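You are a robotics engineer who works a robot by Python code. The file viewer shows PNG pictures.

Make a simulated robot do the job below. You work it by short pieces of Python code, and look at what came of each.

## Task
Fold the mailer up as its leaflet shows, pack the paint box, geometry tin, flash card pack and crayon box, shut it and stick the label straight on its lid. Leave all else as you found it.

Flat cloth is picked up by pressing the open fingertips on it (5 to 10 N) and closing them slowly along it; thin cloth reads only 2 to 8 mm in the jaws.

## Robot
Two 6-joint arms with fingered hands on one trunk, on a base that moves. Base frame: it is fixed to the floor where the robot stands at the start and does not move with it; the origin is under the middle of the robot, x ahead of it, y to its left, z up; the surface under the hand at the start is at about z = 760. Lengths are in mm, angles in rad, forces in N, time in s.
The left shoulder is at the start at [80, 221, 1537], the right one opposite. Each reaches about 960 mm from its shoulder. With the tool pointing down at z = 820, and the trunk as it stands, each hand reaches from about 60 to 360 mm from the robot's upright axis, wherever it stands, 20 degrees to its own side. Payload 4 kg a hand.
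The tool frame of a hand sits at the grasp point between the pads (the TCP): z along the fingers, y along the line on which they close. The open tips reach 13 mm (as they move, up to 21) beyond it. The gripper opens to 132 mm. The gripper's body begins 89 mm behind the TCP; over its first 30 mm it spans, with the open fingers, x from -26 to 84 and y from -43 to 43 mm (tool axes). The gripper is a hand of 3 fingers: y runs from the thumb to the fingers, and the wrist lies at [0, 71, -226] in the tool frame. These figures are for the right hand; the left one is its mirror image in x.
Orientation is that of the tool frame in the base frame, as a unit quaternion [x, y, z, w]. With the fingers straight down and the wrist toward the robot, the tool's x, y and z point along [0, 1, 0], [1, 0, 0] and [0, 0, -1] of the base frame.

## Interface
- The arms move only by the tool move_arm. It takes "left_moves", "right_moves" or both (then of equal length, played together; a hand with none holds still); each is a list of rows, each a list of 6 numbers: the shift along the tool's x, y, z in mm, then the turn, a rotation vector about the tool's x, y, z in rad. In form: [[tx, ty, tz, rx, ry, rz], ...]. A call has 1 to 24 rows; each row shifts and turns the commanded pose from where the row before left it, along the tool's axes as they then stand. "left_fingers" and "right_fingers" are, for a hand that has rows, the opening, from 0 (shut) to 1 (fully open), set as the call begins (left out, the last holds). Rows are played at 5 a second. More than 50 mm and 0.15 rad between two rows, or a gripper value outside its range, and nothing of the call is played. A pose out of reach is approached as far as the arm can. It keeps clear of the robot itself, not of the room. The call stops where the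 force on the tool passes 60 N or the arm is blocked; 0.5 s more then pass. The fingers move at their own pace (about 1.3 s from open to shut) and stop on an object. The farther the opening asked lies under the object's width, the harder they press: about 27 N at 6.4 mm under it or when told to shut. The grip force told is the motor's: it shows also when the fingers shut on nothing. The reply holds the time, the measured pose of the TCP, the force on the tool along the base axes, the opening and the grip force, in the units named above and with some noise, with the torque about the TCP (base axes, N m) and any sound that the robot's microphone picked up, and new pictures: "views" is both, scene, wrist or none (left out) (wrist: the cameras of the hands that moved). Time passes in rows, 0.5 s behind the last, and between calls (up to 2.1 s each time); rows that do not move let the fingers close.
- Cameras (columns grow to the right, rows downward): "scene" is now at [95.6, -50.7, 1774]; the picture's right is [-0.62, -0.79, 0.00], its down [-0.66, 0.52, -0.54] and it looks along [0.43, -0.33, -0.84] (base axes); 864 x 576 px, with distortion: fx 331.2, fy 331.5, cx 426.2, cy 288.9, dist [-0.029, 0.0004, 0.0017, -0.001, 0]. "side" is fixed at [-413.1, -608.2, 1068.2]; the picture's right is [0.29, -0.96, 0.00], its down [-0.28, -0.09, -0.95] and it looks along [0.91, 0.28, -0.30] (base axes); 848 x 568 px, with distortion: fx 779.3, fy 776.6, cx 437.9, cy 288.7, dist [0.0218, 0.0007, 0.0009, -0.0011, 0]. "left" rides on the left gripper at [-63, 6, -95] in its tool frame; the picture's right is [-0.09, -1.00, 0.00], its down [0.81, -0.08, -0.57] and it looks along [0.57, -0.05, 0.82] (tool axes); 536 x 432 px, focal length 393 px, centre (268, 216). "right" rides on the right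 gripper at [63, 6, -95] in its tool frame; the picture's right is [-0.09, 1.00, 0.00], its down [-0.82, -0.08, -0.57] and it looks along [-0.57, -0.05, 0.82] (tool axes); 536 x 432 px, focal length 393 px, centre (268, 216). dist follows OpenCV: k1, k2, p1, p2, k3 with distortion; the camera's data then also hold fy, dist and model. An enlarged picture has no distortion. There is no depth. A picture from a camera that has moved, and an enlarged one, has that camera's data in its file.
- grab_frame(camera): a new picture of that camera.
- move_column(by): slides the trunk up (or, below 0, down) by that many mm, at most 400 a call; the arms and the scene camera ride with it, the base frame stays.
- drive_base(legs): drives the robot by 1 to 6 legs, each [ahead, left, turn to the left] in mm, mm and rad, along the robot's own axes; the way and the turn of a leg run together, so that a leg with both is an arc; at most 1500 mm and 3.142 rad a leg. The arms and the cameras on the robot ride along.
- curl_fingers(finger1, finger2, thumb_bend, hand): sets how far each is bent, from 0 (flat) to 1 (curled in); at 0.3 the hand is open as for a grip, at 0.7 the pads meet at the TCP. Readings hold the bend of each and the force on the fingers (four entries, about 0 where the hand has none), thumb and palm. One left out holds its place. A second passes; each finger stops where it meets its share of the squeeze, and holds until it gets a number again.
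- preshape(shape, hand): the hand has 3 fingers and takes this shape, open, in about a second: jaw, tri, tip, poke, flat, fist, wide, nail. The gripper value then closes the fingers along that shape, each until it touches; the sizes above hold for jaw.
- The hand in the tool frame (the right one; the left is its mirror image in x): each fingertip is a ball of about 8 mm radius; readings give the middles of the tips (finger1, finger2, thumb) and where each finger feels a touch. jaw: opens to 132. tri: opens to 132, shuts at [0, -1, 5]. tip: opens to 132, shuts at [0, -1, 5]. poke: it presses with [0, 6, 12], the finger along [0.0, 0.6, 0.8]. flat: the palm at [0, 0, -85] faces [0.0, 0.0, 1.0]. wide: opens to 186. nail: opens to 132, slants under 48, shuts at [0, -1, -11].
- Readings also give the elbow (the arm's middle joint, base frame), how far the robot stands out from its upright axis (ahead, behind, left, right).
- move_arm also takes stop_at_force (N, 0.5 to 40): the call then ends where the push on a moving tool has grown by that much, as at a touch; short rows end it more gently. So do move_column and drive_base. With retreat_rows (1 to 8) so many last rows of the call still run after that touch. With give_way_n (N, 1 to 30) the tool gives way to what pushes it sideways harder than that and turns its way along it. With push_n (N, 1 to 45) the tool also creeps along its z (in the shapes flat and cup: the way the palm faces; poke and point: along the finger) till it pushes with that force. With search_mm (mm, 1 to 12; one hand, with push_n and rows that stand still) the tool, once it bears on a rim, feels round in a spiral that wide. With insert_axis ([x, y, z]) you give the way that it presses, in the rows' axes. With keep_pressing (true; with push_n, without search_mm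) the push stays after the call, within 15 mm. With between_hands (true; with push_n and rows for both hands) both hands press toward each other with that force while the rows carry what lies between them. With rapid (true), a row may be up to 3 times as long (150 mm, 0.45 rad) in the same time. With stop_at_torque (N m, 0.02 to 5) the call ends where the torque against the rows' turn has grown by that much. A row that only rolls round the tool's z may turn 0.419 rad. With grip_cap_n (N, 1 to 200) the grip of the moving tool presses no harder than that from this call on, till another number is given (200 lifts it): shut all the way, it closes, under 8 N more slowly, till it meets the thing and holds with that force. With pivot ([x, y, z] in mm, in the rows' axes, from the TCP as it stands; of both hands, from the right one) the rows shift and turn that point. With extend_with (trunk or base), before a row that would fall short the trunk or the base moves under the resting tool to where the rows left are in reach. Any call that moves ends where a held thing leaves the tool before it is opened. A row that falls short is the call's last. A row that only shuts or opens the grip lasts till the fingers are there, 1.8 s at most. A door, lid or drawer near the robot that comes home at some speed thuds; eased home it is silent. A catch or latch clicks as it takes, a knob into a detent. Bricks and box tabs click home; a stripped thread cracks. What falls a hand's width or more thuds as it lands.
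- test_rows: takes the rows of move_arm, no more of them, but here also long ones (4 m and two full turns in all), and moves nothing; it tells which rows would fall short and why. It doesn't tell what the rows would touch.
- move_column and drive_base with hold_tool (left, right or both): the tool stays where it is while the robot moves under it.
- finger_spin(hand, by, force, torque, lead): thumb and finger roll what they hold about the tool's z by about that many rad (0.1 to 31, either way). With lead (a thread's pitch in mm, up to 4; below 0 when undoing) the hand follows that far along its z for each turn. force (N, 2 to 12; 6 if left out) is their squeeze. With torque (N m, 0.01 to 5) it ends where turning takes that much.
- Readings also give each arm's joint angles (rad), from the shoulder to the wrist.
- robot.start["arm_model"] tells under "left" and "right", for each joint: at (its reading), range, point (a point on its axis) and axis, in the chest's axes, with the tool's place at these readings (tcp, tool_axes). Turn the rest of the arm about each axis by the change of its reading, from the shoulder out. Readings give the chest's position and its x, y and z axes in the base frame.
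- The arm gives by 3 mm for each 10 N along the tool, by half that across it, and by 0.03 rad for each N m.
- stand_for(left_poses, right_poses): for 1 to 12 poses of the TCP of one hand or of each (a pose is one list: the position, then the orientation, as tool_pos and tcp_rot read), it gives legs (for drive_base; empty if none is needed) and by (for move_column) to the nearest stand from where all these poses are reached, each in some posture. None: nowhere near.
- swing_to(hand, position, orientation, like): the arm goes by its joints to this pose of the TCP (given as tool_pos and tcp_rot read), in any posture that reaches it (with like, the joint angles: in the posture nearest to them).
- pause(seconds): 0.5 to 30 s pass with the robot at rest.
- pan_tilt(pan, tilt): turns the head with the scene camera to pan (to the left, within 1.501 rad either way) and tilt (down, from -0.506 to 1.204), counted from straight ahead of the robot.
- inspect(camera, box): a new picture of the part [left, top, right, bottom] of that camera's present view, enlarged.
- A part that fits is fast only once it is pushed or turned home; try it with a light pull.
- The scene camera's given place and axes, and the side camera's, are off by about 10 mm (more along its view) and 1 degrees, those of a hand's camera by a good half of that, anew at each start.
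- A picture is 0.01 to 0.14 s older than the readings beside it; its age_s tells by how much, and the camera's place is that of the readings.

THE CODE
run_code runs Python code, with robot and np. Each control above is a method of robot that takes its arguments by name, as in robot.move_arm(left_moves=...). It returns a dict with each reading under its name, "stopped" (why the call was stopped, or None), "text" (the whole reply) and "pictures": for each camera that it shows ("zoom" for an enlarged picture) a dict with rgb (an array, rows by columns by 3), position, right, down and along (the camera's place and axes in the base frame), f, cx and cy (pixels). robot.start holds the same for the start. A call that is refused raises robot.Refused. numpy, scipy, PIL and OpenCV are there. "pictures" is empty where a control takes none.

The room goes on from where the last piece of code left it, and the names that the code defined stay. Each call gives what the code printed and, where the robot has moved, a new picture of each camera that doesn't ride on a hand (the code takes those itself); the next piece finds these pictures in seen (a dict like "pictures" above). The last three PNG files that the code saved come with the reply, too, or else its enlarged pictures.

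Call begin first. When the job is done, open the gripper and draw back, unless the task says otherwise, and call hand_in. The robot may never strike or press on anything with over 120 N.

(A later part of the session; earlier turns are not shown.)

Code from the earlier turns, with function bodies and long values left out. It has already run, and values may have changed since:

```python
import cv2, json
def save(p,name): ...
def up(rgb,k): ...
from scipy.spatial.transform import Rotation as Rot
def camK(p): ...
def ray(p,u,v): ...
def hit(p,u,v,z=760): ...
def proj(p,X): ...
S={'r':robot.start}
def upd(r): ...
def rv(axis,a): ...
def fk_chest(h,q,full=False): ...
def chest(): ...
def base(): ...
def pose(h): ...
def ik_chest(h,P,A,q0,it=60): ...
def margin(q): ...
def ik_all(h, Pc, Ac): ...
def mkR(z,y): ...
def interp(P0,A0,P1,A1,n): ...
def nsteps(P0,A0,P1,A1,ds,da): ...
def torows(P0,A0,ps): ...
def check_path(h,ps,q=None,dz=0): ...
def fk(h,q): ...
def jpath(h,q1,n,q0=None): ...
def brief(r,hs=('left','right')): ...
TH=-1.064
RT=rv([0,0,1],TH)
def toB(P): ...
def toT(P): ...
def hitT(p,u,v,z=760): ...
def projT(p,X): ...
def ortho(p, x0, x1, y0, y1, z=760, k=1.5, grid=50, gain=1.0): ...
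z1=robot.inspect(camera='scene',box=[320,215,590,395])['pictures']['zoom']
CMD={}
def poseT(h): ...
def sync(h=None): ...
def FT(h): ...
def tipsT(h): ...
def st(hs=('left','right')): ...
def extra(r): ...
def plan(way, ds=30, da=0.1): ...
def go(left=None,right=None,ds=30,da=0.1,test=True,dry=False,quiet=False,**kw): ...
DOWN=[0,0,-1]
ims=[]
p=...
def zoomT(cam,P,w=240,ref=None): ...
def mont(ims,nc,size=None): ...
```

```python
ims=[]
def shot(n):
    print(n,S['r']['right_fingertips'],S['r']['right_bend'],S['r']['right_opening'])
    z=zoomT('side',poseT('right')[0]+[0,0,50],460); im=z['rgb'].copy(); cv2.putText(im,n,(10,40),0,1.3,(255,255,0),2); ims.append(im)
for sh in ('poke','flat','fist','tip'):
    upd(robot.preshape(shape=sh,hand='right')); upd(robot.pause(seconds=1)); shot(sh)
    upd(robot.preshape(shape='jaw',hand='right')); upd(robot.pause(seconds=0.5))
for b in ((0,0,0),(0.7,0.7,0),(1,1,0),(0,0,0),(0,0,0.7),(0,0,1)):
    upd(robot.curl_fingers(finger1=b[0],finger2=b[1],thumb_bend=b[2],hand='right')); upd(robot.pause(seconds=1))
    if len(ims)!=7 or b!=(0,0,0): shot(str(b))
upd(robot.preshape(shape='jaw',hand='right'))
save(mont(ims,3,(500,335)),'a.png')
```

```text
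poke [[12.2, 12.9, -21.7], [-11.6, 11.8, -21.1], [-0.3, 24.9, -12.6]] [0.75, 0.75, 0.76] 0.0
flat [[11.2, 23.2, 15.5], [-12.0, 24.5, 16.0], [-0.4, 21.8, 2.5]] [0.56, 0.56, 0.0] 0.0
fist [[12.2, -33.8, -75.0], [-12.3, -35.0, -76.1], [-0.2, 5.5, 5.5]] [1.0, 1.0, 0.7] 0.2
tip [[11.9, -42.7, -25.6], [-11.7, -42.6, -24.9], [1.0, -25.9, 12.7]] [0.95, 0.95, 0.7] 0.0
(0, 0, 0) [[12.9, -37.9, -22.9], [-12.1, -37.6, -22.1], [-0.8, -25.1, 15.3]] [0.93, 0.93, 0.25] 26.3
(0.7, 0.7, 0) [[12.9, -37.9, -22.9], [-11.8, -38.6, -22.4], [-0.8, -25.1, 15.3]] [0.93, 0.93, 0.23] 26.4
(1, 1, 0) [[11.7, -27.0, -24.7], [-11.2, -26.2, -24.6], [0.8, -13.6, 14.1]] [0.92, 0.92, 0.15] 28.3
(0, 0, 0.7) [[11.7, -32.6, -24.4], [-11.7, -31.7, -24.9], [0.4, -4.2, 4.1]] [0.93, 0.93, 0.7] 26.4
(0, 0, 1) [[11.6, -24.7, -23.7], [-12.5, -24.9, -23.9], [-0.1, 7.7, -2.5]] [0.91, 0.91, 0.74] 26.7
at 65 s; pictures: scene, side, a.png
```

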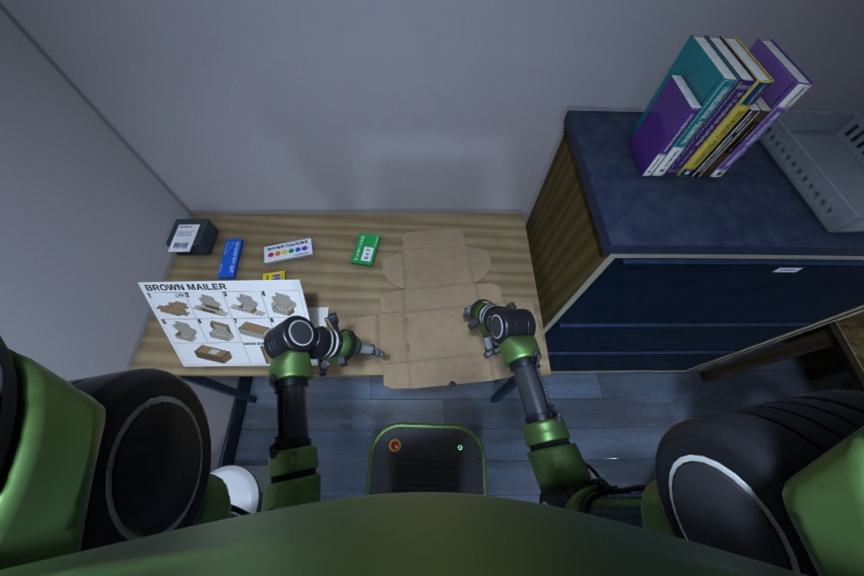

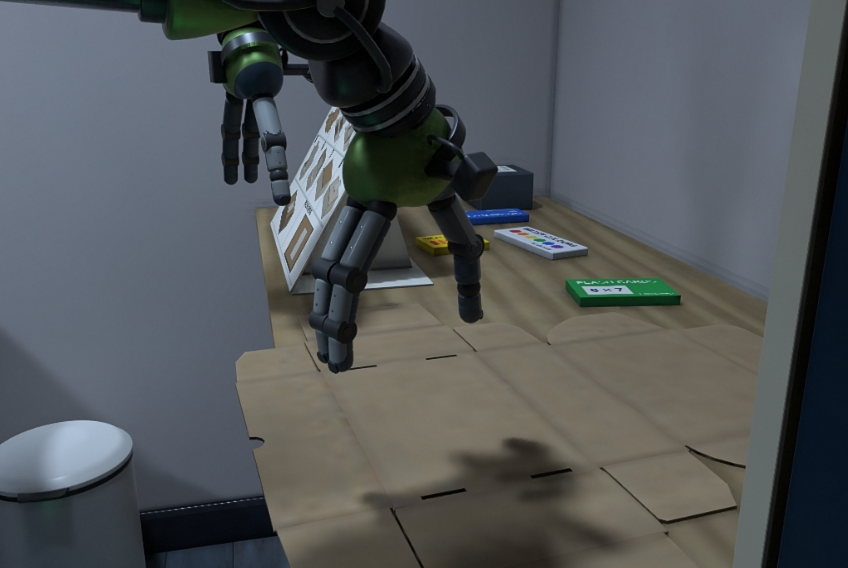

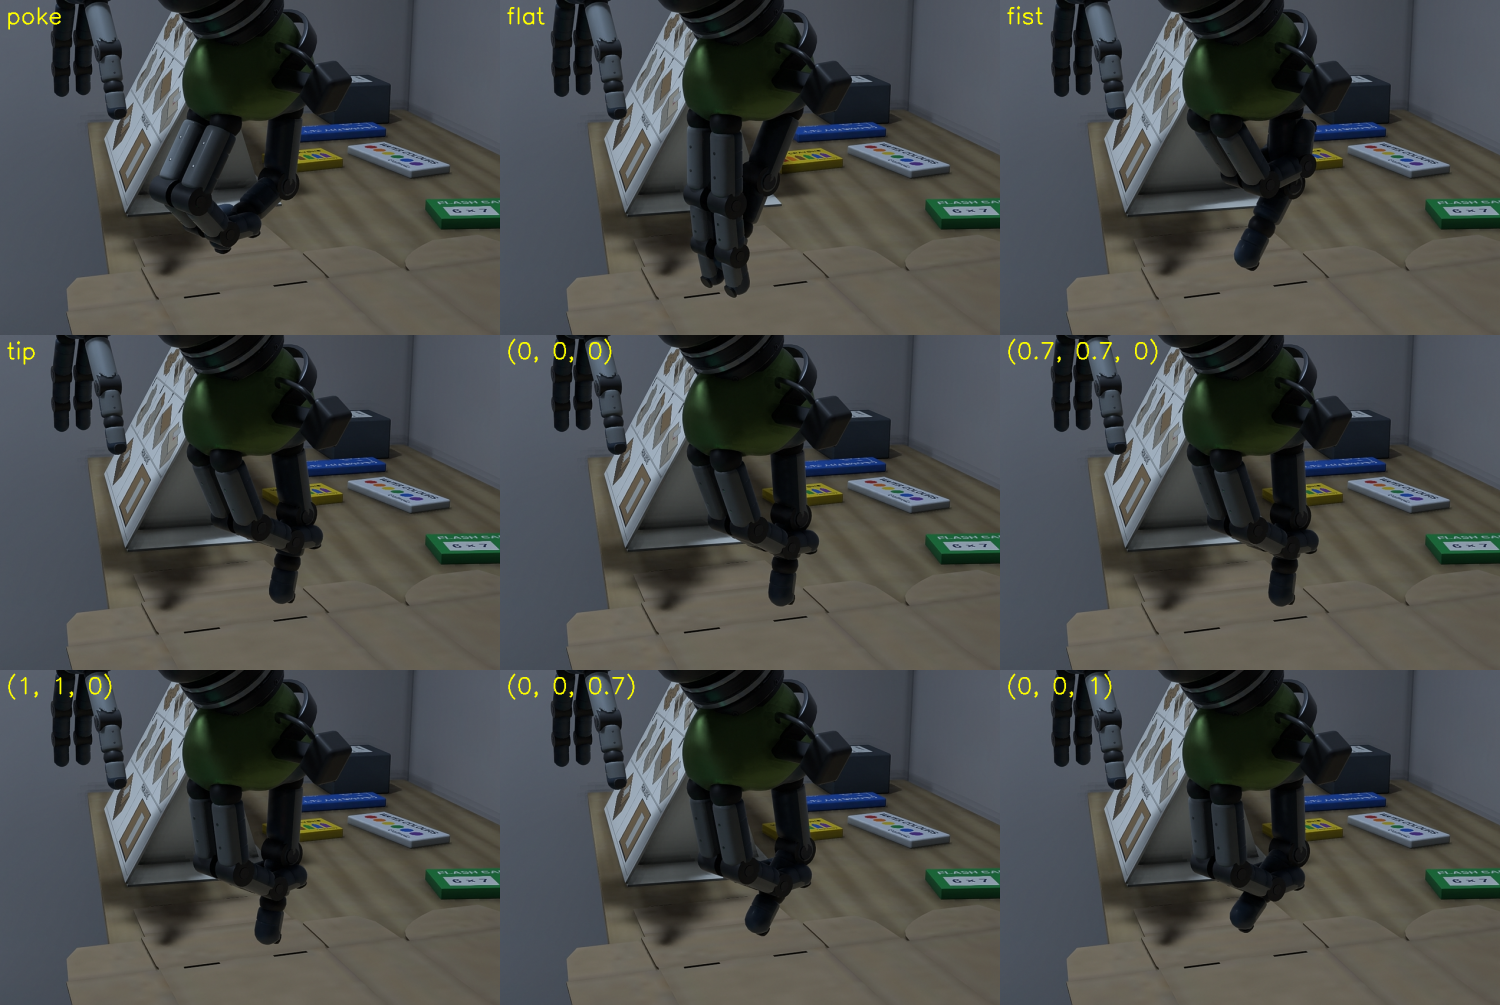

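```python
upd(robot.pause(seconds=1)); print(S['r']['right_fingertips'],S['r']['right_bend'])
ims=[]
for b in ((0,0,0),(0.5,0.5,0),(0.7,0.7,0),(0.15,0.15,0.15),(0,0,0.5),(0,0,0.7)):
    upd(robot.curl_fingers(finger1=b[0],finger2=b[1],thumb_bend=b[2],hand='right')); upd(robot.pause(seconds=1))
    shot(str(b))
upd(robot.preshape(shape='jaw',hand='right'))
for op in (0.75,0.5,0.25,0.12,0.05,1):
    go(right=[None],right_fingers=op,quiet=True); upd(robot.pause(seconds=0.7)); print(op,S['r']['right_fingertips'],S['r']['right_bend'],S['r']['right_opening'])
save(mont(ims,3,(500,335)),'a.png')
```

```text
[[12.1, 73.7, 4.9], [-11.5, 73.5, 5.6], [-0.1, -74.4, 3.8]] [0.3, 0.3, 0.3]
(0, 0, 0) [[12.3, 102.5, -12.8], [-11.5, 103.9, -13.0], [-1.2, -104.4, -15.0]] [0.0, 0.0, 0.03] 192.4
(0.5, 0.5, 0) [[11.4, 41.2, 4.2], [-11.9, 41.5, 4.5], [-1.2, -104.4, -15.0]] [0.5, 0.5, 0.04] 132.0
(0.7, 0.7, 0) [[13.0, 8.4, 5.7], [-12.1, 7.6, 5.8], [-1.2, -104.4, -15.0]] [0.7, 0.7, 0.05] 99.7
(0.15, 0.15, 0.15) [[11.7, 90.0, -2.8], [-11.9, 89.9, -2.1], [0.5, -90.3, -4.2]] [0.15, 0.14, 0.17] 165.7
(0, 0, 0.5) [[12.1, 103.8, -13.1], [-12.0, 103.1, -13.4], [-0.2, -42.4, 3.7]] [0.0, 0.0, 0.5] 132.0
(0, 0, 0.7) [[12.1, 103.8, -13.1], [-12.0, 103.1, -13.4], [0.0, -9.1, 4.5]] [0.0, 0.0, 0.7] 99.5
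0.75 [[11.6, 57.6, 5.3], [-11.3, 57.0, 5.2], [-0.3, -58.7, 3.8]] [0.4, 0.4, 0.4] 98.0
0.5 [[11.9, 40.5, 4.6], [-12.3, 40.6, 5.3], [1.1, -42.3, 3.8]] [0.5, 0.5, 0.5] 65.3
0.25 [[12.2, 24.1, 5.7], [-12.4, 24.6, 5.1], [0.2, -26.4, 4.6]] [0.6, 0.6, 0.6] 32.9
0.12 [[12.5, 16.4, 5.3], [-12.1, 16.4, 5.3], [-0.3, -16.1, 4.1]] [0.65, 0.65, 0.65] 15.4
0.05 [[12.3, 11.0, 5.3], [-11.9, 10.8, 4.5], [1.0, -11.7, 4.0]] [0.68, 0.68, 0.68] 6.7
1 [[12.7, 73.2, 5.3], [-12.4, 74.2, 4.1], [0.4, -75.4, 4.4]] [0.3, 0.3, 0.25] 131.8
at 93 s; pictures: scene, side, a.png
```

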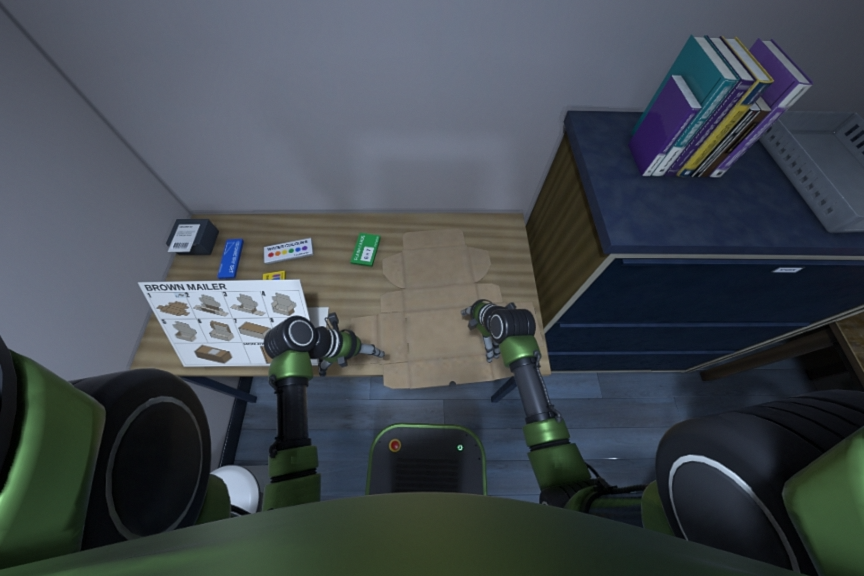

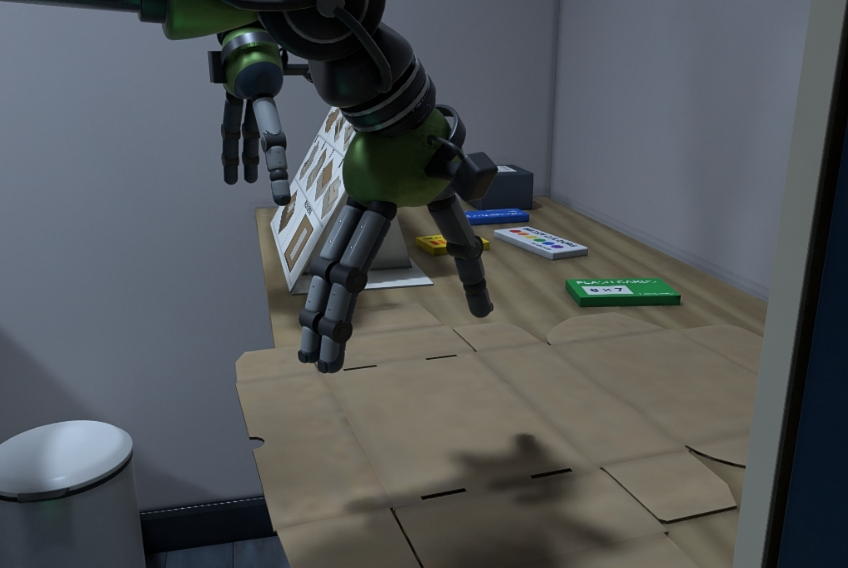

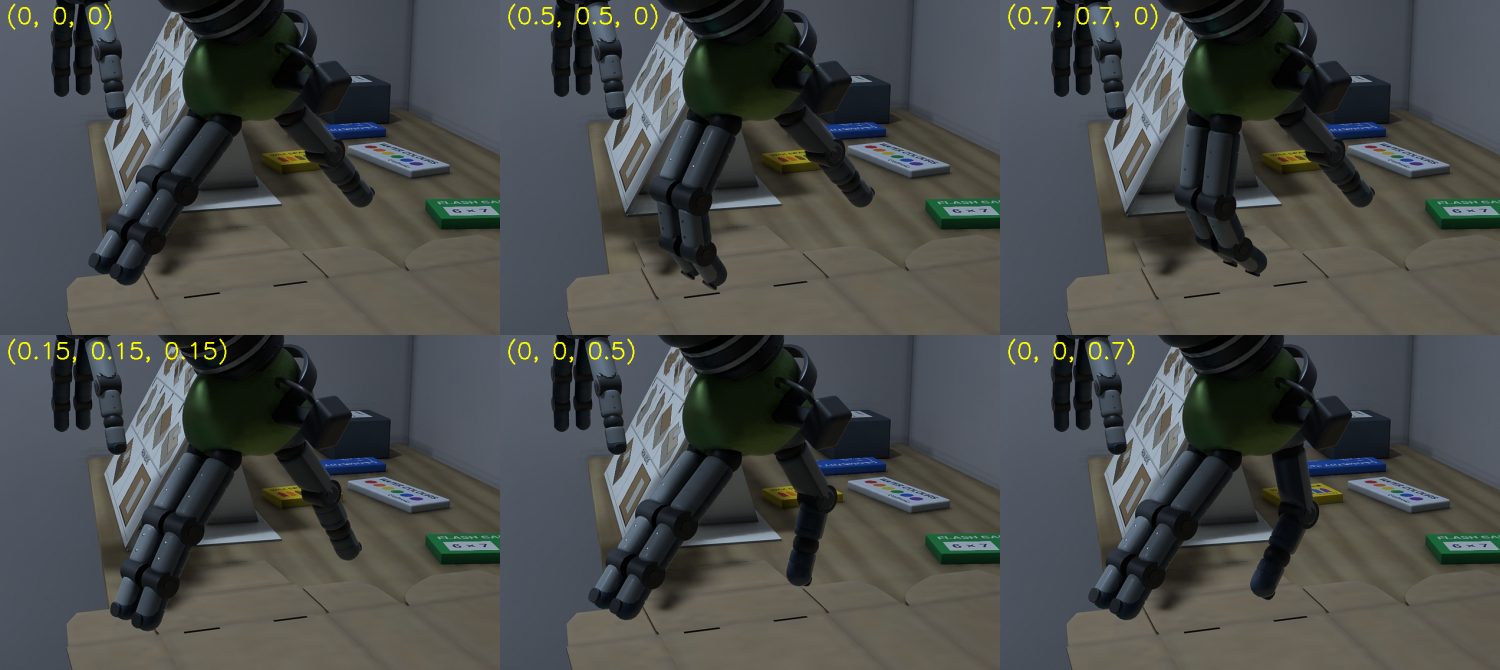

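```python
def column(by,**kw):
    r=upd(robot.move_column(by=by,**kw)); extra(r); sync(); return r
def yaw(deg):  # tool down, tool y at this azimuth in the table frame
    a=np.radians(deg); return mkR(DOWN,[np.cos(a),np.sin(a),0])
def touch(h,d,dist,f=2,step=2.0,**kw):
    P=CMD[h][0]+np.array(d,float)*dist
    return go(**{h:[P]},ds=step,stop_at_force=f,**kw)
go(left=[([400,160,1000],yaw(125))],right=[([420,-150,1000],yaw(-125))],left_fingers=0.12,right_fingers=0.12)
column(-130); st()
go(left=[([590,215,795],yaw(125))],right=[([450,-80,795],yaw(-125))])
touch('left',DOWN,30,2,1.5); print(tipsT('left').round(1))
touch('right',DOWN,30,2,1.5); print(tipsT('right').round(1))
r=upd(robot.pause(seconds=1)); st()
go(left=[CMD['left'][0]+[0,0,60]],right=[CMD['right'][0]+[0,0,60]])
```

```text
t=94.3 stopped=None
 l P=[398.6 159.7 999.2] d=[-1.4 -0.3 -0.8] F=[ 0.1 -0.3 -0.4] open=26.9 ff=[0.0, 0.1, 0.0, 0.1, 0.1, 0.0] m=0.44
 r P=[ 419.2 -151.5  999.5] d=[-0.8 -1.5 -0.5] F=[-0.  -0.2 -0.1] open=28.8 ff=[0.0, 0.0, 0.0, 0.0, 0.0, 0.0] m=0.49
t=96.8 stopped=None
 l P=[399.2 159.6 870.8] d=[0. 0. 0.] F=[-0.3  0.1  1. ] open=14.8 ff=[0.0, 0.0, 0.0, 0.0, 0.1, 0.0] m=0.44
 r P=[ 420.1 -151.1  870.9] d=[0. 0. 0.] F=[ 0.5 -0.3  0. ] open=14.6 ff=[0.0, 0.0, 0.0, 0.1, 0.0, 0.0] m=0.49
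t=99.2 stopped=None
 l P=[590.9 216.3 793. ] d=[ 0.9  1.3 -2. ] F=[-0.3  0.2  0. ] open=14.8 ff=[0.0, 0.0, 0.0, 0.0, 0.0, 0.0] m=0.74
 r P=[448.5 -81.2 794.3] d=[-1.5 -1.2 -0.7] F=[-0.1  0.2 -1.2] open=14.6 ff=[0.0, 0.1, 0.0, 0.1, 0.1, 0.0] m=0.67
  !! stopped in row 15 (left hand): the force on the tool changed by as much as was asked; the commanded pose now lies on the row's line, as far along as the tool got
t=102.6 stopped=stopped in row 15 (left hand): the force on the tool changed by as much as was asked; the commanded pose now lies on the row's line, as far along as the tool got
 l P=[590.2 215.9 774.1] d=[0. 0. 0.] F=[-0.1  0.3  0.7] open=14.9 ff=[0.1, 0.1, 0.0, 0.0, 0.0, 0.0] m=0.78
[[590.8 235.9 768.5]
 [571.  221.8 768.8]
 [600.  202.  770.7]]
  !! stopped in row 13 (right hand): the force on the tool changed by as much as was asked; the commanded pose now lies on the row's line, as far along as the tool got
t=105.7 stopped=stopped in row 13 (right hand): the force on the tool changed by as much as was asked; the commanded pose now lies on the row's line, as far along as the tool got
 r P=[450.1 -80.3 777.9] d=[0. 0. 0.] F=[-0.1 -0.3 -0.7] open=14.5 ff=[0.1, 0.0, 0.1, 0.0, 0.0, 0.1] m=0.69
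[[ 450.8 -100.8  772.4]
 [ 431.3  -85.9  773.1]
 [ 459.6  -66.6  774.5]]
t=106.7 stopped=None
 l P=[590.  215.8 774.2] d=[-0.1 -0.   0.1] F=[-0.3  0.4  0.4] open=14.9 ff=[0.1, 0.0, 0.0, 0.1, 0.0, 0.0] m=0.78
 r P=[449.9 -80.  777.7] d=[-0.2  0.2 -0.2] F=[ 0.4 -0.3  0.3] open=14.5 ff=[0.1, 0.1, 0.0, 0.0, 0.9, 0.0] m=0.69
t=108.2 stopped=None
 l P=[588.1 215.4 834.8] d=[-2.1 -0.4  0.7] F=[-0.   0.6 -0.1] open=14.9 ff=[0.0, 0.1, 0.1, 0.1, 0.1, 0.0] m=0.63
 r P=[450.3 -80.7 838.6] d=[ 0.2 -0.5  0.7] F=[-0.4  0.3  0. ] open=14.5 ff=[0.1, 0.0, 0.1, 0.1, 0.0, 0.0] m=0.60
at 108 s; pictures: scene, side
```

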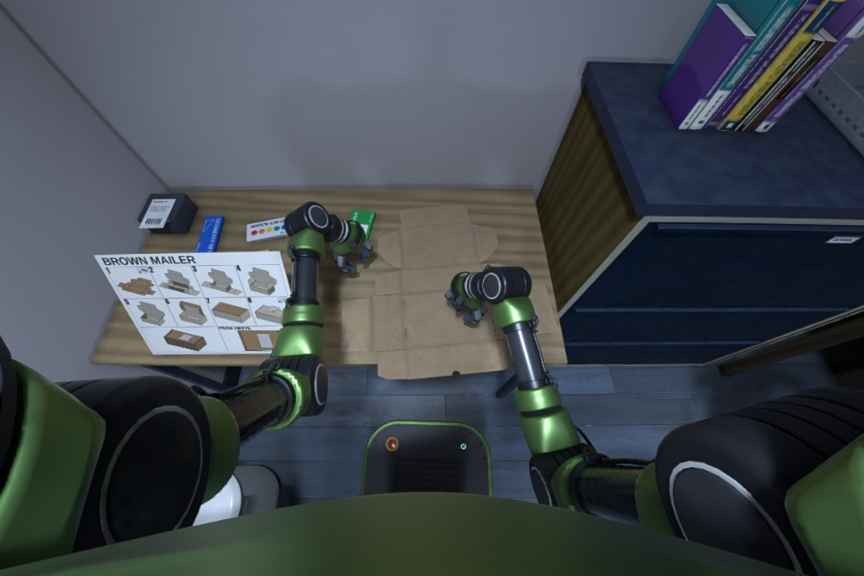

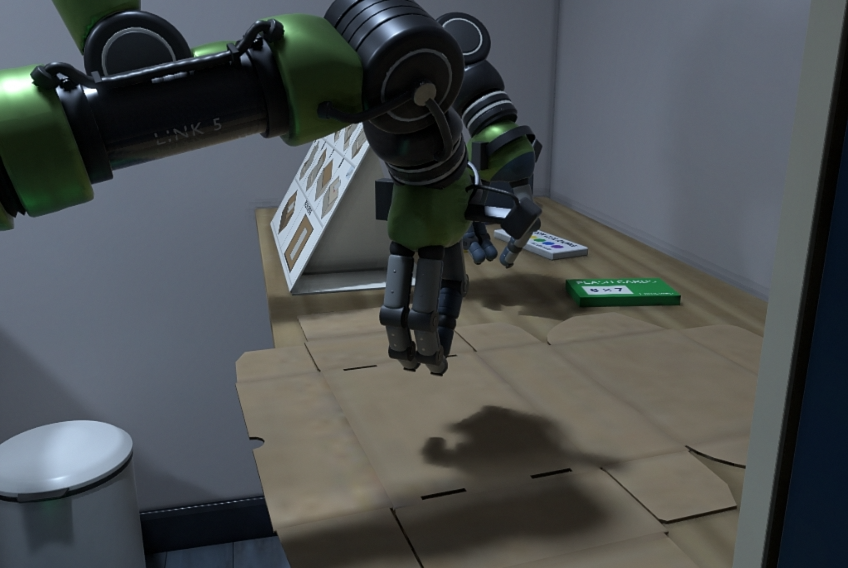

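```python
VIEWS=[]
def grab(cam): return robot.grab_frame(camera=cam)['pictures'][cam]
def tilt(A,axis,deg): return rv(axis,np.radians(deg))@A
go(left=[([520,170,900],yaw(125)),([380,200,920],yaw(115))],right=[([450,-80,900],yaw(-125)),([500,-150,900],yaw(-125))],left_fingers=1,right_fingers=1)
for P,A in (([500,-150,900],yaw(-125)),([560,-80,880],yaw(-90)),([620,-120,930],yaw(-150)),([480,-40,860],yaw(-100)),([540,-100,950],tilt(yaw(-110),[0,1,0],-35)),([600,-30,880],tilt(yaw(-140),[0,1,0],-25))):
    go(right=[(P,A)],quiet=True); upd(robot.pause(seconds=0.7)); VIEWS.append(('right',grab('right')))
go(right=[([450,-200,920],yaw(-125)),([330,-290,920],yaw(-110))])
for P,A in (([500,20,900],yaw(125)),([560,-50,880],yaw(90)),([620,0,930],yaw(140)),([480,-60,860],yaw(100)),([540,-20,950],tilt(yaw(110),[0,1,0],-35)),([600,-60,880],tilt(yaw(130),[0,1,0],-25))):
    go(left=[(P,A)],quiet=True); upd(robot.pause(seconds=0.7)); VIEWS.append(('left',grab('left')))
go(left=[([450,100,920],yaw(125)),([330,230,900],yaw(105))])
save(mont([v for c,v in VIEWS],4,(335,270)),'a.png')
VIEWS.append(('scene',robot.inspect(camera='scene',box=[320,195,590,385])['pictures']['zoom']))
VIEWS.append(('scene',z1)); VIEWS.append(('side',robot.start['pictures']['side']))
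```

```text
t=110.6 stopped=None
 l P=[378.9 198.6 922.7] d=[-1.1 -1.4  2.7] F=[ 0.3  0.3 -0.1] open=131.7 ff=[0.0, 0.0, 0.0, 0.0, 0.1, 0.0] m=0.27
 r P=[ 500.  -149.8  900.7] d=[0.  0.2 0.7] F=[ 1.   0.3 -0.5] open=130.9 ff=[0.1, 0.0, 0.1, 0.1, 0.0, 0.0] m=0.51
right min margin -0.02 at row 13/13 [ 0.54 -0.26  0.    2.27  0.78 -2.02  1.73] end [ 0.54 -0.26  0.    2.27  0.78 -2.02  1.73]
Traceback (most recent call last):
  File "code19", line 8, in <module>
    go(right=[([450,-200,920],yaw(-125)),([330,-290,920],yaw(-110))])
    ~~^^^^^^^^^^^^^^^^^^^^^^^^^^^^^^^^^^^^^^^^^^^^^^^^^^^^^^^^^^^^^^^
  File "code14", line 45, in go
    if min(ms)<-0.01 and not dry: raise RuntimeError('out of reach')
                                  ^^^^^^^^^^^^^^^^^^^^^^^^^^^^^^^^^^
RuntimeError: out of reach
at 126 s; pictures: scene, side
```

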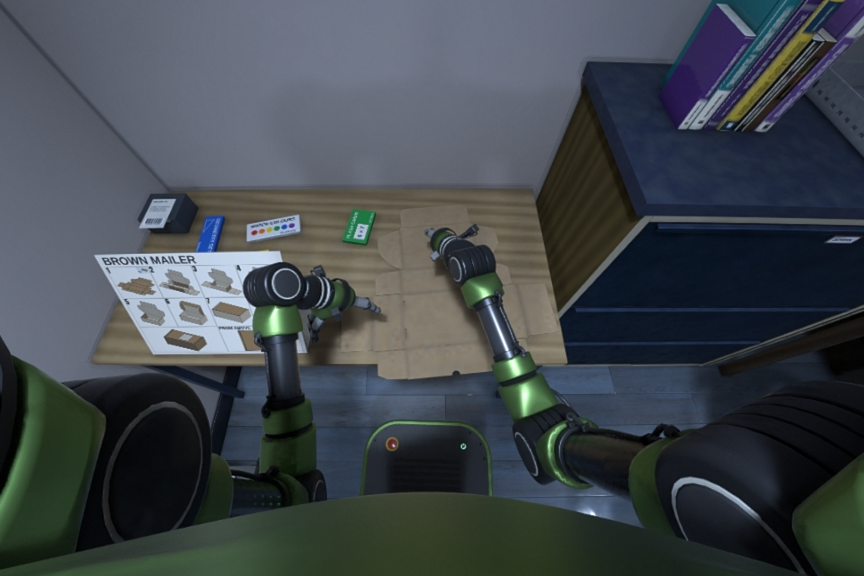

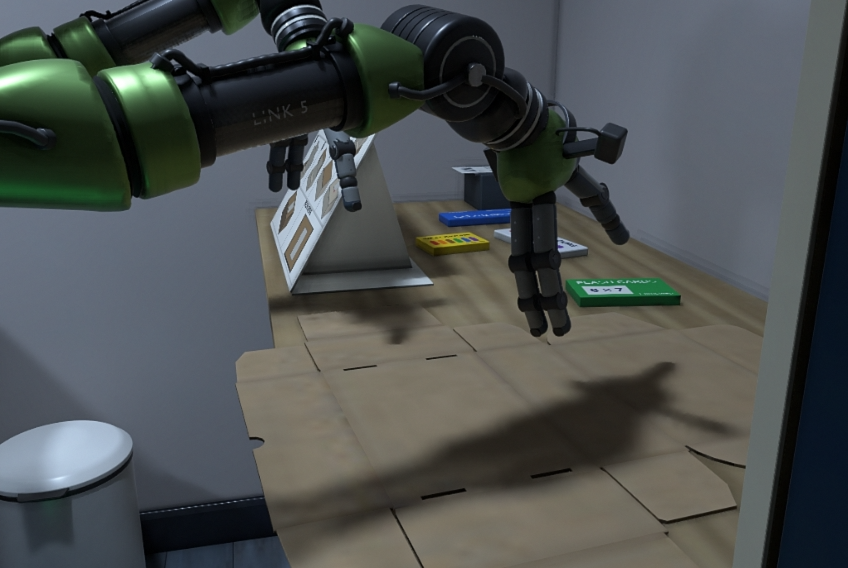

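```python
def tri(obs):
    A=np.zeros((3,3)); b=np.zeros(3); rs=[]
    for p,u,v in obs:
        c,w=ray(p,u,v); M=np.eye(3)-np.outer(w,w); A+=M; b+=M@c; rs.append((c,M))
    X=np.linalg.solve(A,b); return toT(X),round(max(np.linalg.norm(M@(X-c)) for c,M in rs),1)
sc=seen['scene']; sd=robot.start['pictures']['side']; s0=robot.start['pictures']['scene']
print('leaf TR',tri([(sc,282,251),(sd,401,85),(s0,395,287)]))
print('leaf TL',tri([(sc,94,254),(sd,348,74),(s0,266,243)]))
print('leaf BR',tri([(sd,291,293),(s0,382,372)]),hitT(sd,433,284),hitT(sc,151,355))
print('cab',[hitT(sc,640,217,z).round() for z in (1170,1190,1210)], hitT(sc,567,350).round(),hitT(sc,530,188).round())
```

```text
leaf TR (array([ 504.23352762,  321.98568333, 1025.89769349]), np.float64(7.7))
leaf TL (array([ 490.87288704,  741.03572302, 1029.77563577]), np.float64(16.6))
leaf BR (array([351.02810976, 318.49212948, 764.69451403]), np.float64(1.6)) [539.02359327 332.2280473  760.        ] [348.45505861 755.08956542 760.        ]
cab [array([ 487., -388., 1170.]), array([ 470., -372., 1190.]), array([ 454., -355., 1210.])] [ 362. -385.  760.] [ 951. -370.  760.]
at 126 s; pictures: none, as the robot has not moved
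```

```python
def seg(a,b,r,n): return [np.r_[a+(b-a)*t,r] for t in np.linspace(0,1,n)]
def arm_spheres(h,q,tips=None):
    c,C=chest(); P,A,pts,axs=fk_chest(h,q,True)
    W=lambda X: toT(c+np.array(X)@C.T)
    pts=W(pts); P=W(P); A=RT.T@C@A; s=1 if h=='right' else -1
    T=lambda v: P+A@np.array(v,float)
    sp=seg(pts[1],pts[2],62,6)+seg(pts[2],pts[3],58,3)+seg(pts[3],pts[4],48,6)+[np.r_[pts[4],56]]+seg(pts[4],pts[5],42,3)
    sp+=[np.r_[T([0,0,-145]),42],np.r_[T([0,18,-112]),30],np.r_[T([0,-18,-112]),30],np.r_[T([s*68,6,-102]),20],np.r_[T([-s*36,6,-135]),18]]
    tips=np.array(S['r'][h+'_fingertips']) if tips is None else tips
    for t,b in zip(tips,([s*12,28,-90],[-s*12,28,-90],[0,-30,-88])): sp+=seg(T(b),T(t),10,5)
    return np.array(sp)
def dbox(X,lo,hi):
    d=np.maximum(np.array(lo)-X,X-np.array(hi)); return np.linalg.norm(np.maximum(d,0),axis=1)+np.minimum(d.max(1),0)
def dprism(X):
    V=np.array([[346,760],[503,1032],[548,760.]]); Q=X[:,[0,2]]; ds=[]; ins=np.ones(len(X),bool)
    for i in range(3):
        a,b=V[i],V[(i+1)%3]; e=b-a; t=np.clip((Q-a)@e/(e@e),0,1); ds.append(np.linalg.norm(Q-a-t[:,None]*e,axis=1)); ins&=(e[0]*(Q-a)[:,1]-e[1]*(Q-a)[:,0])<0
    d2=np.where(ins,0,np.min(ds,0)); dy=np.maximum(np.maximum(318-X[:,1],X[:,1]-757),0)
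    return np.hypot(d2,dy)
def clear(h,q,tips=None):
    sp=arm_spheres(h,q,tips); X=sp[:,:3]; r=sp[:,3]; big=r>11
    return dict(leaf=(dprism(X)-r).min(),cab=(dbox(X,[475,-1500,0],[1100,-380,1180])-r).min(),wall=min((950-X[:,0]-r).min(),(925-X[:,1]-r).min()),table=(dbox(X,[324,-376,730],[950,920,760])-r)[big].min())
def armarm(ql,qr):
    a=arm_spheres('left',ql); b=arm_spheres('right',qr)
    return (np.linalg.norm(a[:,None,:3]-b[None,:,:3],axis=2)-a[:,None,3]-b[None,:,3]).min()
def go(left=None,right=None,ds=30,da=0.1,test=True,dry=False,quiet=False,minclear=8,**kw):
    way={h:w for h,w in (('left',left),('right',right)) if w is not None}
    ps=plan(way,ds,da); hs=list(ps); N=len(ps[hs[0]]); Q={h:[np.array(S['r'][h+'_joint angles'])]*N for h in ('left','right')}; bad=None
    for h in hs:
        ck=check_path(h,[(RT@P,RT@A) for P,A in ps[h]]); ms=[margin(q) if e<2e-3 else -9 for q,e in ck]; Q[h]=[q for q,e in ck]
        if dry or min(ms)<0.02:
            i=int(np.argmin(ms)); print(h,'min margin %.2f at row %d/%d'%(ms[i],i+1,N),ck[i][0].round(2),'end',ck[-1][0].round(2))
        if min(ms)<-0.01: bad='out of reach'
        cs=[clear(h,q) for q in Q[h]]; mc={k:round(min(c[k] for c in cs)) for k in cs[0]}
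        if dry or min(mc.values())<minclear: print(h,'clearance',mc)
        if min(mc.values())<minclear: bad='too close'
    aa=min(armarm(a,b) for a,b in zip(Q['left'],Q['right']))
    if dry or aa<5: print('arm-arm',round(aa))
    if aa<-3: bad='arms meet'
    if dry:
        if N<=24: print(robot.test_rows(**{h+'_moves':torows(*CMD[h],ps[h]) for h in hs})['text'].split('\n')[0])
        return
    if bad: raise RuntimeError(bad)
    for i in range(0,N,24):
        a={h+'_moves':torows(*CMD[h],ps[h][i:i+24]) for h in hs}
        if test:
            t=robot.test_rows(**a)['text']
            if 'every row is in reach' not in t: print(t); raise RuntimeError('falls short')
        r=upd(robot.move_arm(**a,**kw))
        if not r['stopped']: extra(r)
        else: print('  !!',r['text'].split('\n')[0][:90],[l for l in r['text'].split('\n') if 'sound' in l or 'hear' in l])
        if r['stopped'] or 'push_n' in kw or 'give_way_n' in kw:
            for h in hs: sync(h)
            if r['stopped']: break
        else:
            for h in hs: CMD[h]=ps[h][min(i+24,N)-1]
    if not quiet: st(hs)
    return r
def st(hs=('left','right')):
    r=S['r']; s='t=%.0f'%(r['time_s'])
    for h in hs:
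        P,A=poseT(h)
        s+=' | %s P=%s d=%s F=%s op=%s ff=%s m=%.2f'%(h[0],P.round(1).tolist(),(P-CMD[h][0]).round(1).tolist(),FT(h).round(1).tolist(),r[h+'_opening'],[r[h+'_finger forces'][i] for i in (0,1,4)],margin(np.array(r[h+'_joint angles'])))
    print(s)
print({k:round(v) for k,v in clear('left',S['r']['left_joint angles']).items()})
go(right=[([450,-200,900],yaw(-125)),([340,-280,880],yaw(-120))])
for P,A in (([500,20,900],yaw(125)),([560,-50,880],yaw(90)),([620,0,930],yaw(140)),([480,-60,860],yaw(100)),([540,-20,950],tilt(yaw(110),[0,1,0],-35)),([600,-60,880],tilt(yaw(130),[0,1,0],-25))):
    go(left=[(P,A)],quiet=True); upd(robot.pause(seconds=0.7)); VIEWS.append(('left',grab('left')))
go(left=[([450,100,900],yaw(125)),([330,210,880],yaw(105))])
save(mont([v for c,v in VIEWS],4,(335,270)),'a.png')
VIEWS.append(('scene',robot.inspect(camera='scene',box=[320,195,590,385])['pictures']['zoom']))
VIEWS.append(('scene',z1)); VIEWS.append(('side',robot.start['pictures']['side']))
```

```text
{'leaf': 74, 'cab': 506, 'wall': 495, 'table': 244}
t=129 | r P=[339.0, -280.5, 879.3] d=[-1.0, -0.5, -0.7] F=[0.6, -0.4, 0.6] op=130.9 ff=[0.0, 0.0, 0.0] m=0.23
t=150 | l P=[328.7, 210.3, 880.7] d=[-1.3, 0.3, 0.7] F=[-0.3, 0.2, 0.4] op=131.7 ff=[0.0, 0.0, 0.0] m=0.23
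at 150 s; pictures: scene, side, a.png
```

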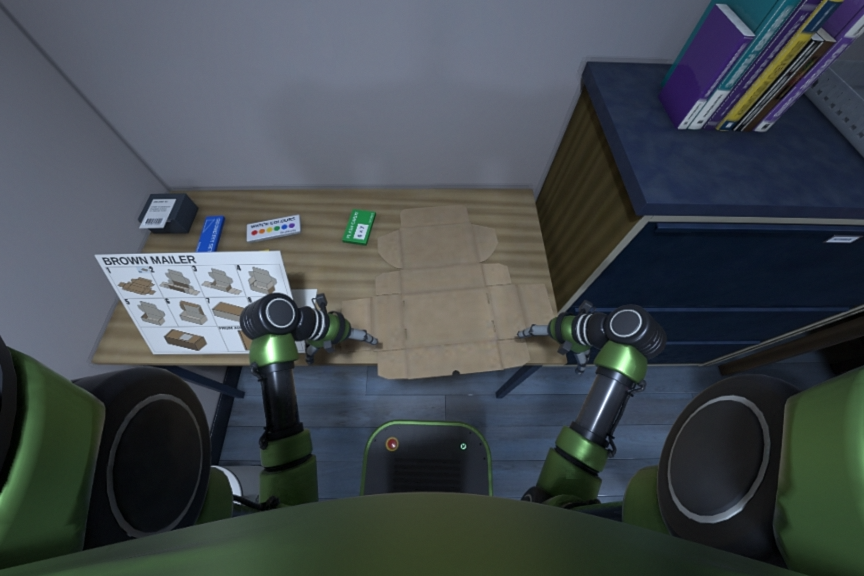

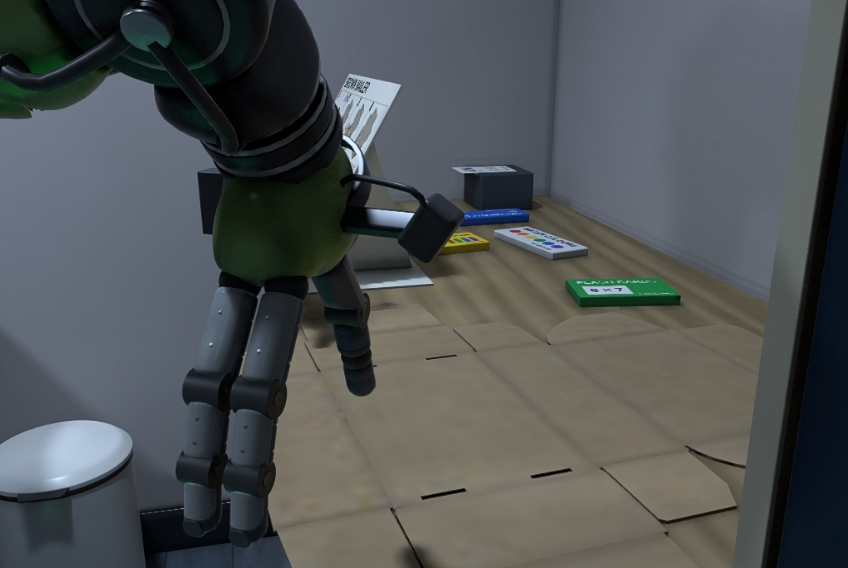

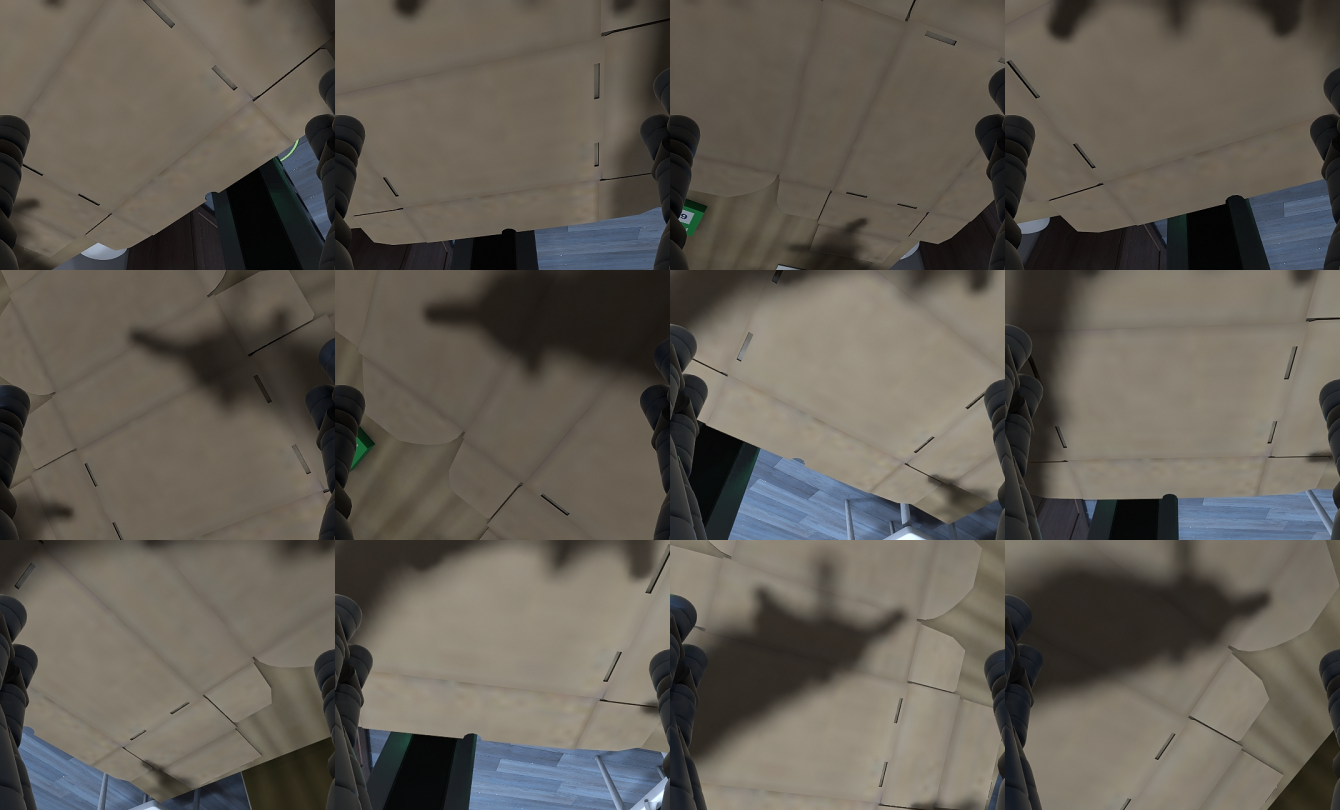

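```python
from scipy.optimize import least_squares
ZB=763
FE=np.array([(493,64),(406,56),(515,-181),(429,-189),(533,72),(366,55),(556,-181),(390,-198),(302,-78),(616,72),(639,-164),(768,172),(770,-225),(733,156)],float)
CAL={c:np.zeros(6) for c in ('scene','side','left','right')}
def corr(p,cam,x=None):
    x=CAL[cam] if x is None else x
    K,d,R,c=camK(p); q=dict(p); R2=Rot.from_rotvec(x[3:]).as_matrix()@R
    q['right'],q['down'],q['along']=R2; q['position']=c+R.T@x[:3]; return q
def bh(p,X,w,k=2):
    im=ortho(p,X[0]-w,X[0]+w,X[1]-w,X[1]+w,ZB,k,0); g=cv2.cvtColor(im,cv2.COLOR_RGB2GRAY).astype(np.float32)
    ok=(g>0).mean(); g=np.log(g+10)
    b=cv2.morphologyEx(g,cv2.MORPH_BLACKHAT,np.ones((17,17),np.uint8))
    return cv2.GaussianBlur(np.minimum(b,0.35),(0,0),2),ok
def match(FE3,wsearch):
    ref=corr(VIEWS[12][1],'scene'); OBS=[]
    for j,X in enumerate(FE3):
        T,_=bh(ref,X,24)
        for i,(cam,p0) in enumerate(VIEWS):
            p=corr(p0,cam); uv=projT(p,[X[0],X[1],ZB])[0]; H,W=p['rgb'].shape[:2]
            if not(15<uv[0]<W-15 and 15<uv[1]<H-15): continue
            I,ok=bh(p,X,24+wsearch)
            m=cv2.matchTemplate(I,T,cv2.TM_CCOEFF_NORMED); a,b=np.unravel_index(m.argmax(),m.shape)
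            if m.max()>0.72:
                Y=[X[0]-(a/2-wsearch),X[1]-(b/2-wsearch),ZB]; OBS.append((i,j,projT(p,Y)[0],m.max()))
    return OBS
cams=list(CAL)
def solve(OBS,FE0):
    def res(x):
        cal={c:x[6*k:6*k+6] for k,c in enumerate(cams)}; F=x[24:].reshape(-1,2); ps=[corr(p,c,cal[c]) for c,p in VIEWS]; r=[]
        for i,j,uv,s in OBS: r+=list(hitT(ps[i],*uv,ZB)[:2]-F[j])
        for c in cams:
            sg=(1 if c in('scene','side') else 0.55); r+=list(cal[c][:3]/(8*sg))+list(cal[c][3:]/(0.014*sg))
        return np.r_[r,(F-FE0).ravel()/50]
    x0=np.r_[np.concatenate([CAL[c] for c in cams]),FE0.ravel()]
    o=least_squares(res,x0,loss='soft_l1',x_scale=np.r_[np.tile([1,1,1,.002,.002,.002],4),np.ones(FE0.size)])
    for k,c in enumerate(cams): CAL[c]=o.x[6*k:6*k+6]
    e=np.linalg.norm(o.fun[:2*len(OBS)].reshape(-1,2),axis=1)
    for c in cams:
        ee=[x for x,ob in zip(e,OBS) if VIEWS[ob[0]][0]==c]; print(c,len(ee),np.round(np.percentile(ee,[50,90,100]),1),CAL[c][:3].round(1),np.degrees(CAL[c][3:]).round(2))
    return o.x[24:].reshape(-1,2)
F=solve(match(FE,18),FE); F=solve(match(F,6),F); print(F.round(1))
```

```text
scene 27 [0.6 1.  1.1] [-11.3   4.7   5.6] [-0.42  0.46  1.38]
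side 11 [ 0.5  1.3 27.4] [-3.2 -0.9  5. ] [-0.24 -0.14  0.22]
left 22 [0.8 1.6 4.6] [-2.1  4.9  3.8] [-0.03  0.29 -0.06]
right 30 [0.9 1.3 2. ] [0.5 1.2 2.9] [0.05 0.18 0.29]
scene 27 [0.3 0.6 1.1] [-7.5  6.3  3.6] [-0.44  0.73  1.59]
side 11 [0.5 0.8 4.8] [-2.9 -0.8  5.1] [-0.25  0.02  0.37]
left 29 [0.7 1.4 1.8] [-3.2  5.4  4.2] [0.05 0.19 0.2 ]
right 32 [0.7 1.2 1.8] [1.  2.4 2.9] [-0.01  0.15  0.41]
[[ 491.2   82.3]
 [ 405.1   71.7]
 [ 521.8 -160.8]
 [ 436.7 -171.2]
 [ 531.1   91.6]
 [ 365.9   68.9]
 [ 564.1 -160.3]
 [ 399.2 -181.6]
 [ 306.5  -64.9]
 [ 614.2   92.8]
 [ 645.6 -141.2]
 [ 764.1  197.2]
 [ 779.  -197.8]
 [ 729.7  181.8]]
at 150 s; pictures: none, as the robot has not moved
```

```python
def grab(cam): return corr(robot.grab_frame(camera=cam)['pictures'][cam],cam)
LASTREF={}
def zoomT(cam,P,w=240):
    p=grab(cam); H,W=p['rgb'].shape[:2]; h=w*H/W
    uv=projT(p,P)[0]; l=int(np.clip(uv[0]-w/2,0,W-w)); t=int(np.clip(uv[1]-h/2,0,H-h))
    return corr(robot.inspect(camera=cam,box=[l,t,int(l+w),int(t+h)])['pictures']['zoom'],cam)
BOX=dict(c=np.array([463.7,-44.5,760.]),a=np.radians(7.17))
def RB(): return rv([0,0,1],BOX['a'])
def B(*v):
    v=np.array(v[0] if len(v)==1 else v,float); return BOX['c']+v@RB().T
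def toBox(P): return (np.array(P,float)-BOX['c'])@RB()
def orthoB(p,x0,x1,y0,y1,z=3,k=2,grid=20,gain=1.2):
    H=int((x1-x0)*k); W=int((y1-y0)*k)
    XX,YY=np.meshgrid(x1-np.arange(H)/k,y1-np.arange(W)/k,indexing='ij')
    uv=projT(p,B(np.stack([XX.ravel(),YY.ravel(),np.full(XX.size,z)],1))).reshape(H,W,2).astype(np.float32)
    im=np.clip(cv2.remap(p['rgb'],uv[...,0],uv[...,1],cv2.INTER_CUBIC).astype(float)*gain,0,255).astype(np.uint8).copy()
    if grid:
        xs=np.arange(np.ceil(x0/grid)*grid,x1,grid); ys=np.arange(np.ceil(y0/grid)*grid,y1,grid)
        for x in xs:
            for y in ys: cv2.circle(im,(int(round((y1-y)*k)),int(round((x1-x)*k))),1,(255,0,0),-1)
            cv2.putText(im,str(int(x)),(2,int((x1-x)*k)+4),0,0.38,(255,255,0),1)
        for y in ys: cv2.putText(im,str(int(y)),(int((y1-y)*k)-12,12),0,0.36,(255,255,0),1)
    return im
p=corr(VIEWS[12][1],'scene')
im=orthoB(p,-190,420,-330,330,3,2,20)
g=im.astype(np.float32); im=np.clip(g+1.5*(g-cv2.GaussianBlur(g,(0,0),8)),0,255).astype(np.uint8)
save(im,'a.png')
sc=corr(seen['scene'],'scene'); sd=corr(robot.start['pictures']['side'],'side'); s0=corr(robot.start['pictures']['scene'],'scene')
print('leaf TR',tri([(sc,282,251),(sd,401,85),(s0,395,287)]))
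print('leaf TL',tri([(sc,94,254),(sd,348,74),(s0,266,243)]))
print('leaf BR',tri([(sd,291,293),(s0,382,372)]),hitT(sd,433,284),hitT(sc,151,355))
print('cab',[hitT(sc,640,217,z).round() for z in (1170,1190,1210)],'table',hitT(sc,567,363).round(),hitT(sc,530,188).round(),hitT(sc,92,362).round(),hitT(sc,172,192).round())
```

```text
leaf TR (array([ 497.08075469,  339.02483933, 1025.92311382]), np.float64(3.2))
leaf TL (array([ 475.81359056,  759.4780603 , 1028.01458535]), np.float64(3.7))
leaf BR (array([347.03634796, 330.237248  , 764.72114153]), np.float64(0.6)) [539.47020847 350.89312208 760.        ] [326.42734961 764.53026948 760.        ]
cab [array([ 495., -368., 1170.]), array([ 478., -352., 1190.]), array([ 461., -335., 1210.])] table [ 339. -364.  760.] [ 966. -338.  760.] [301. 924. 760.] [916. 939. 760.]
at 150 s; pictures: a.png
```

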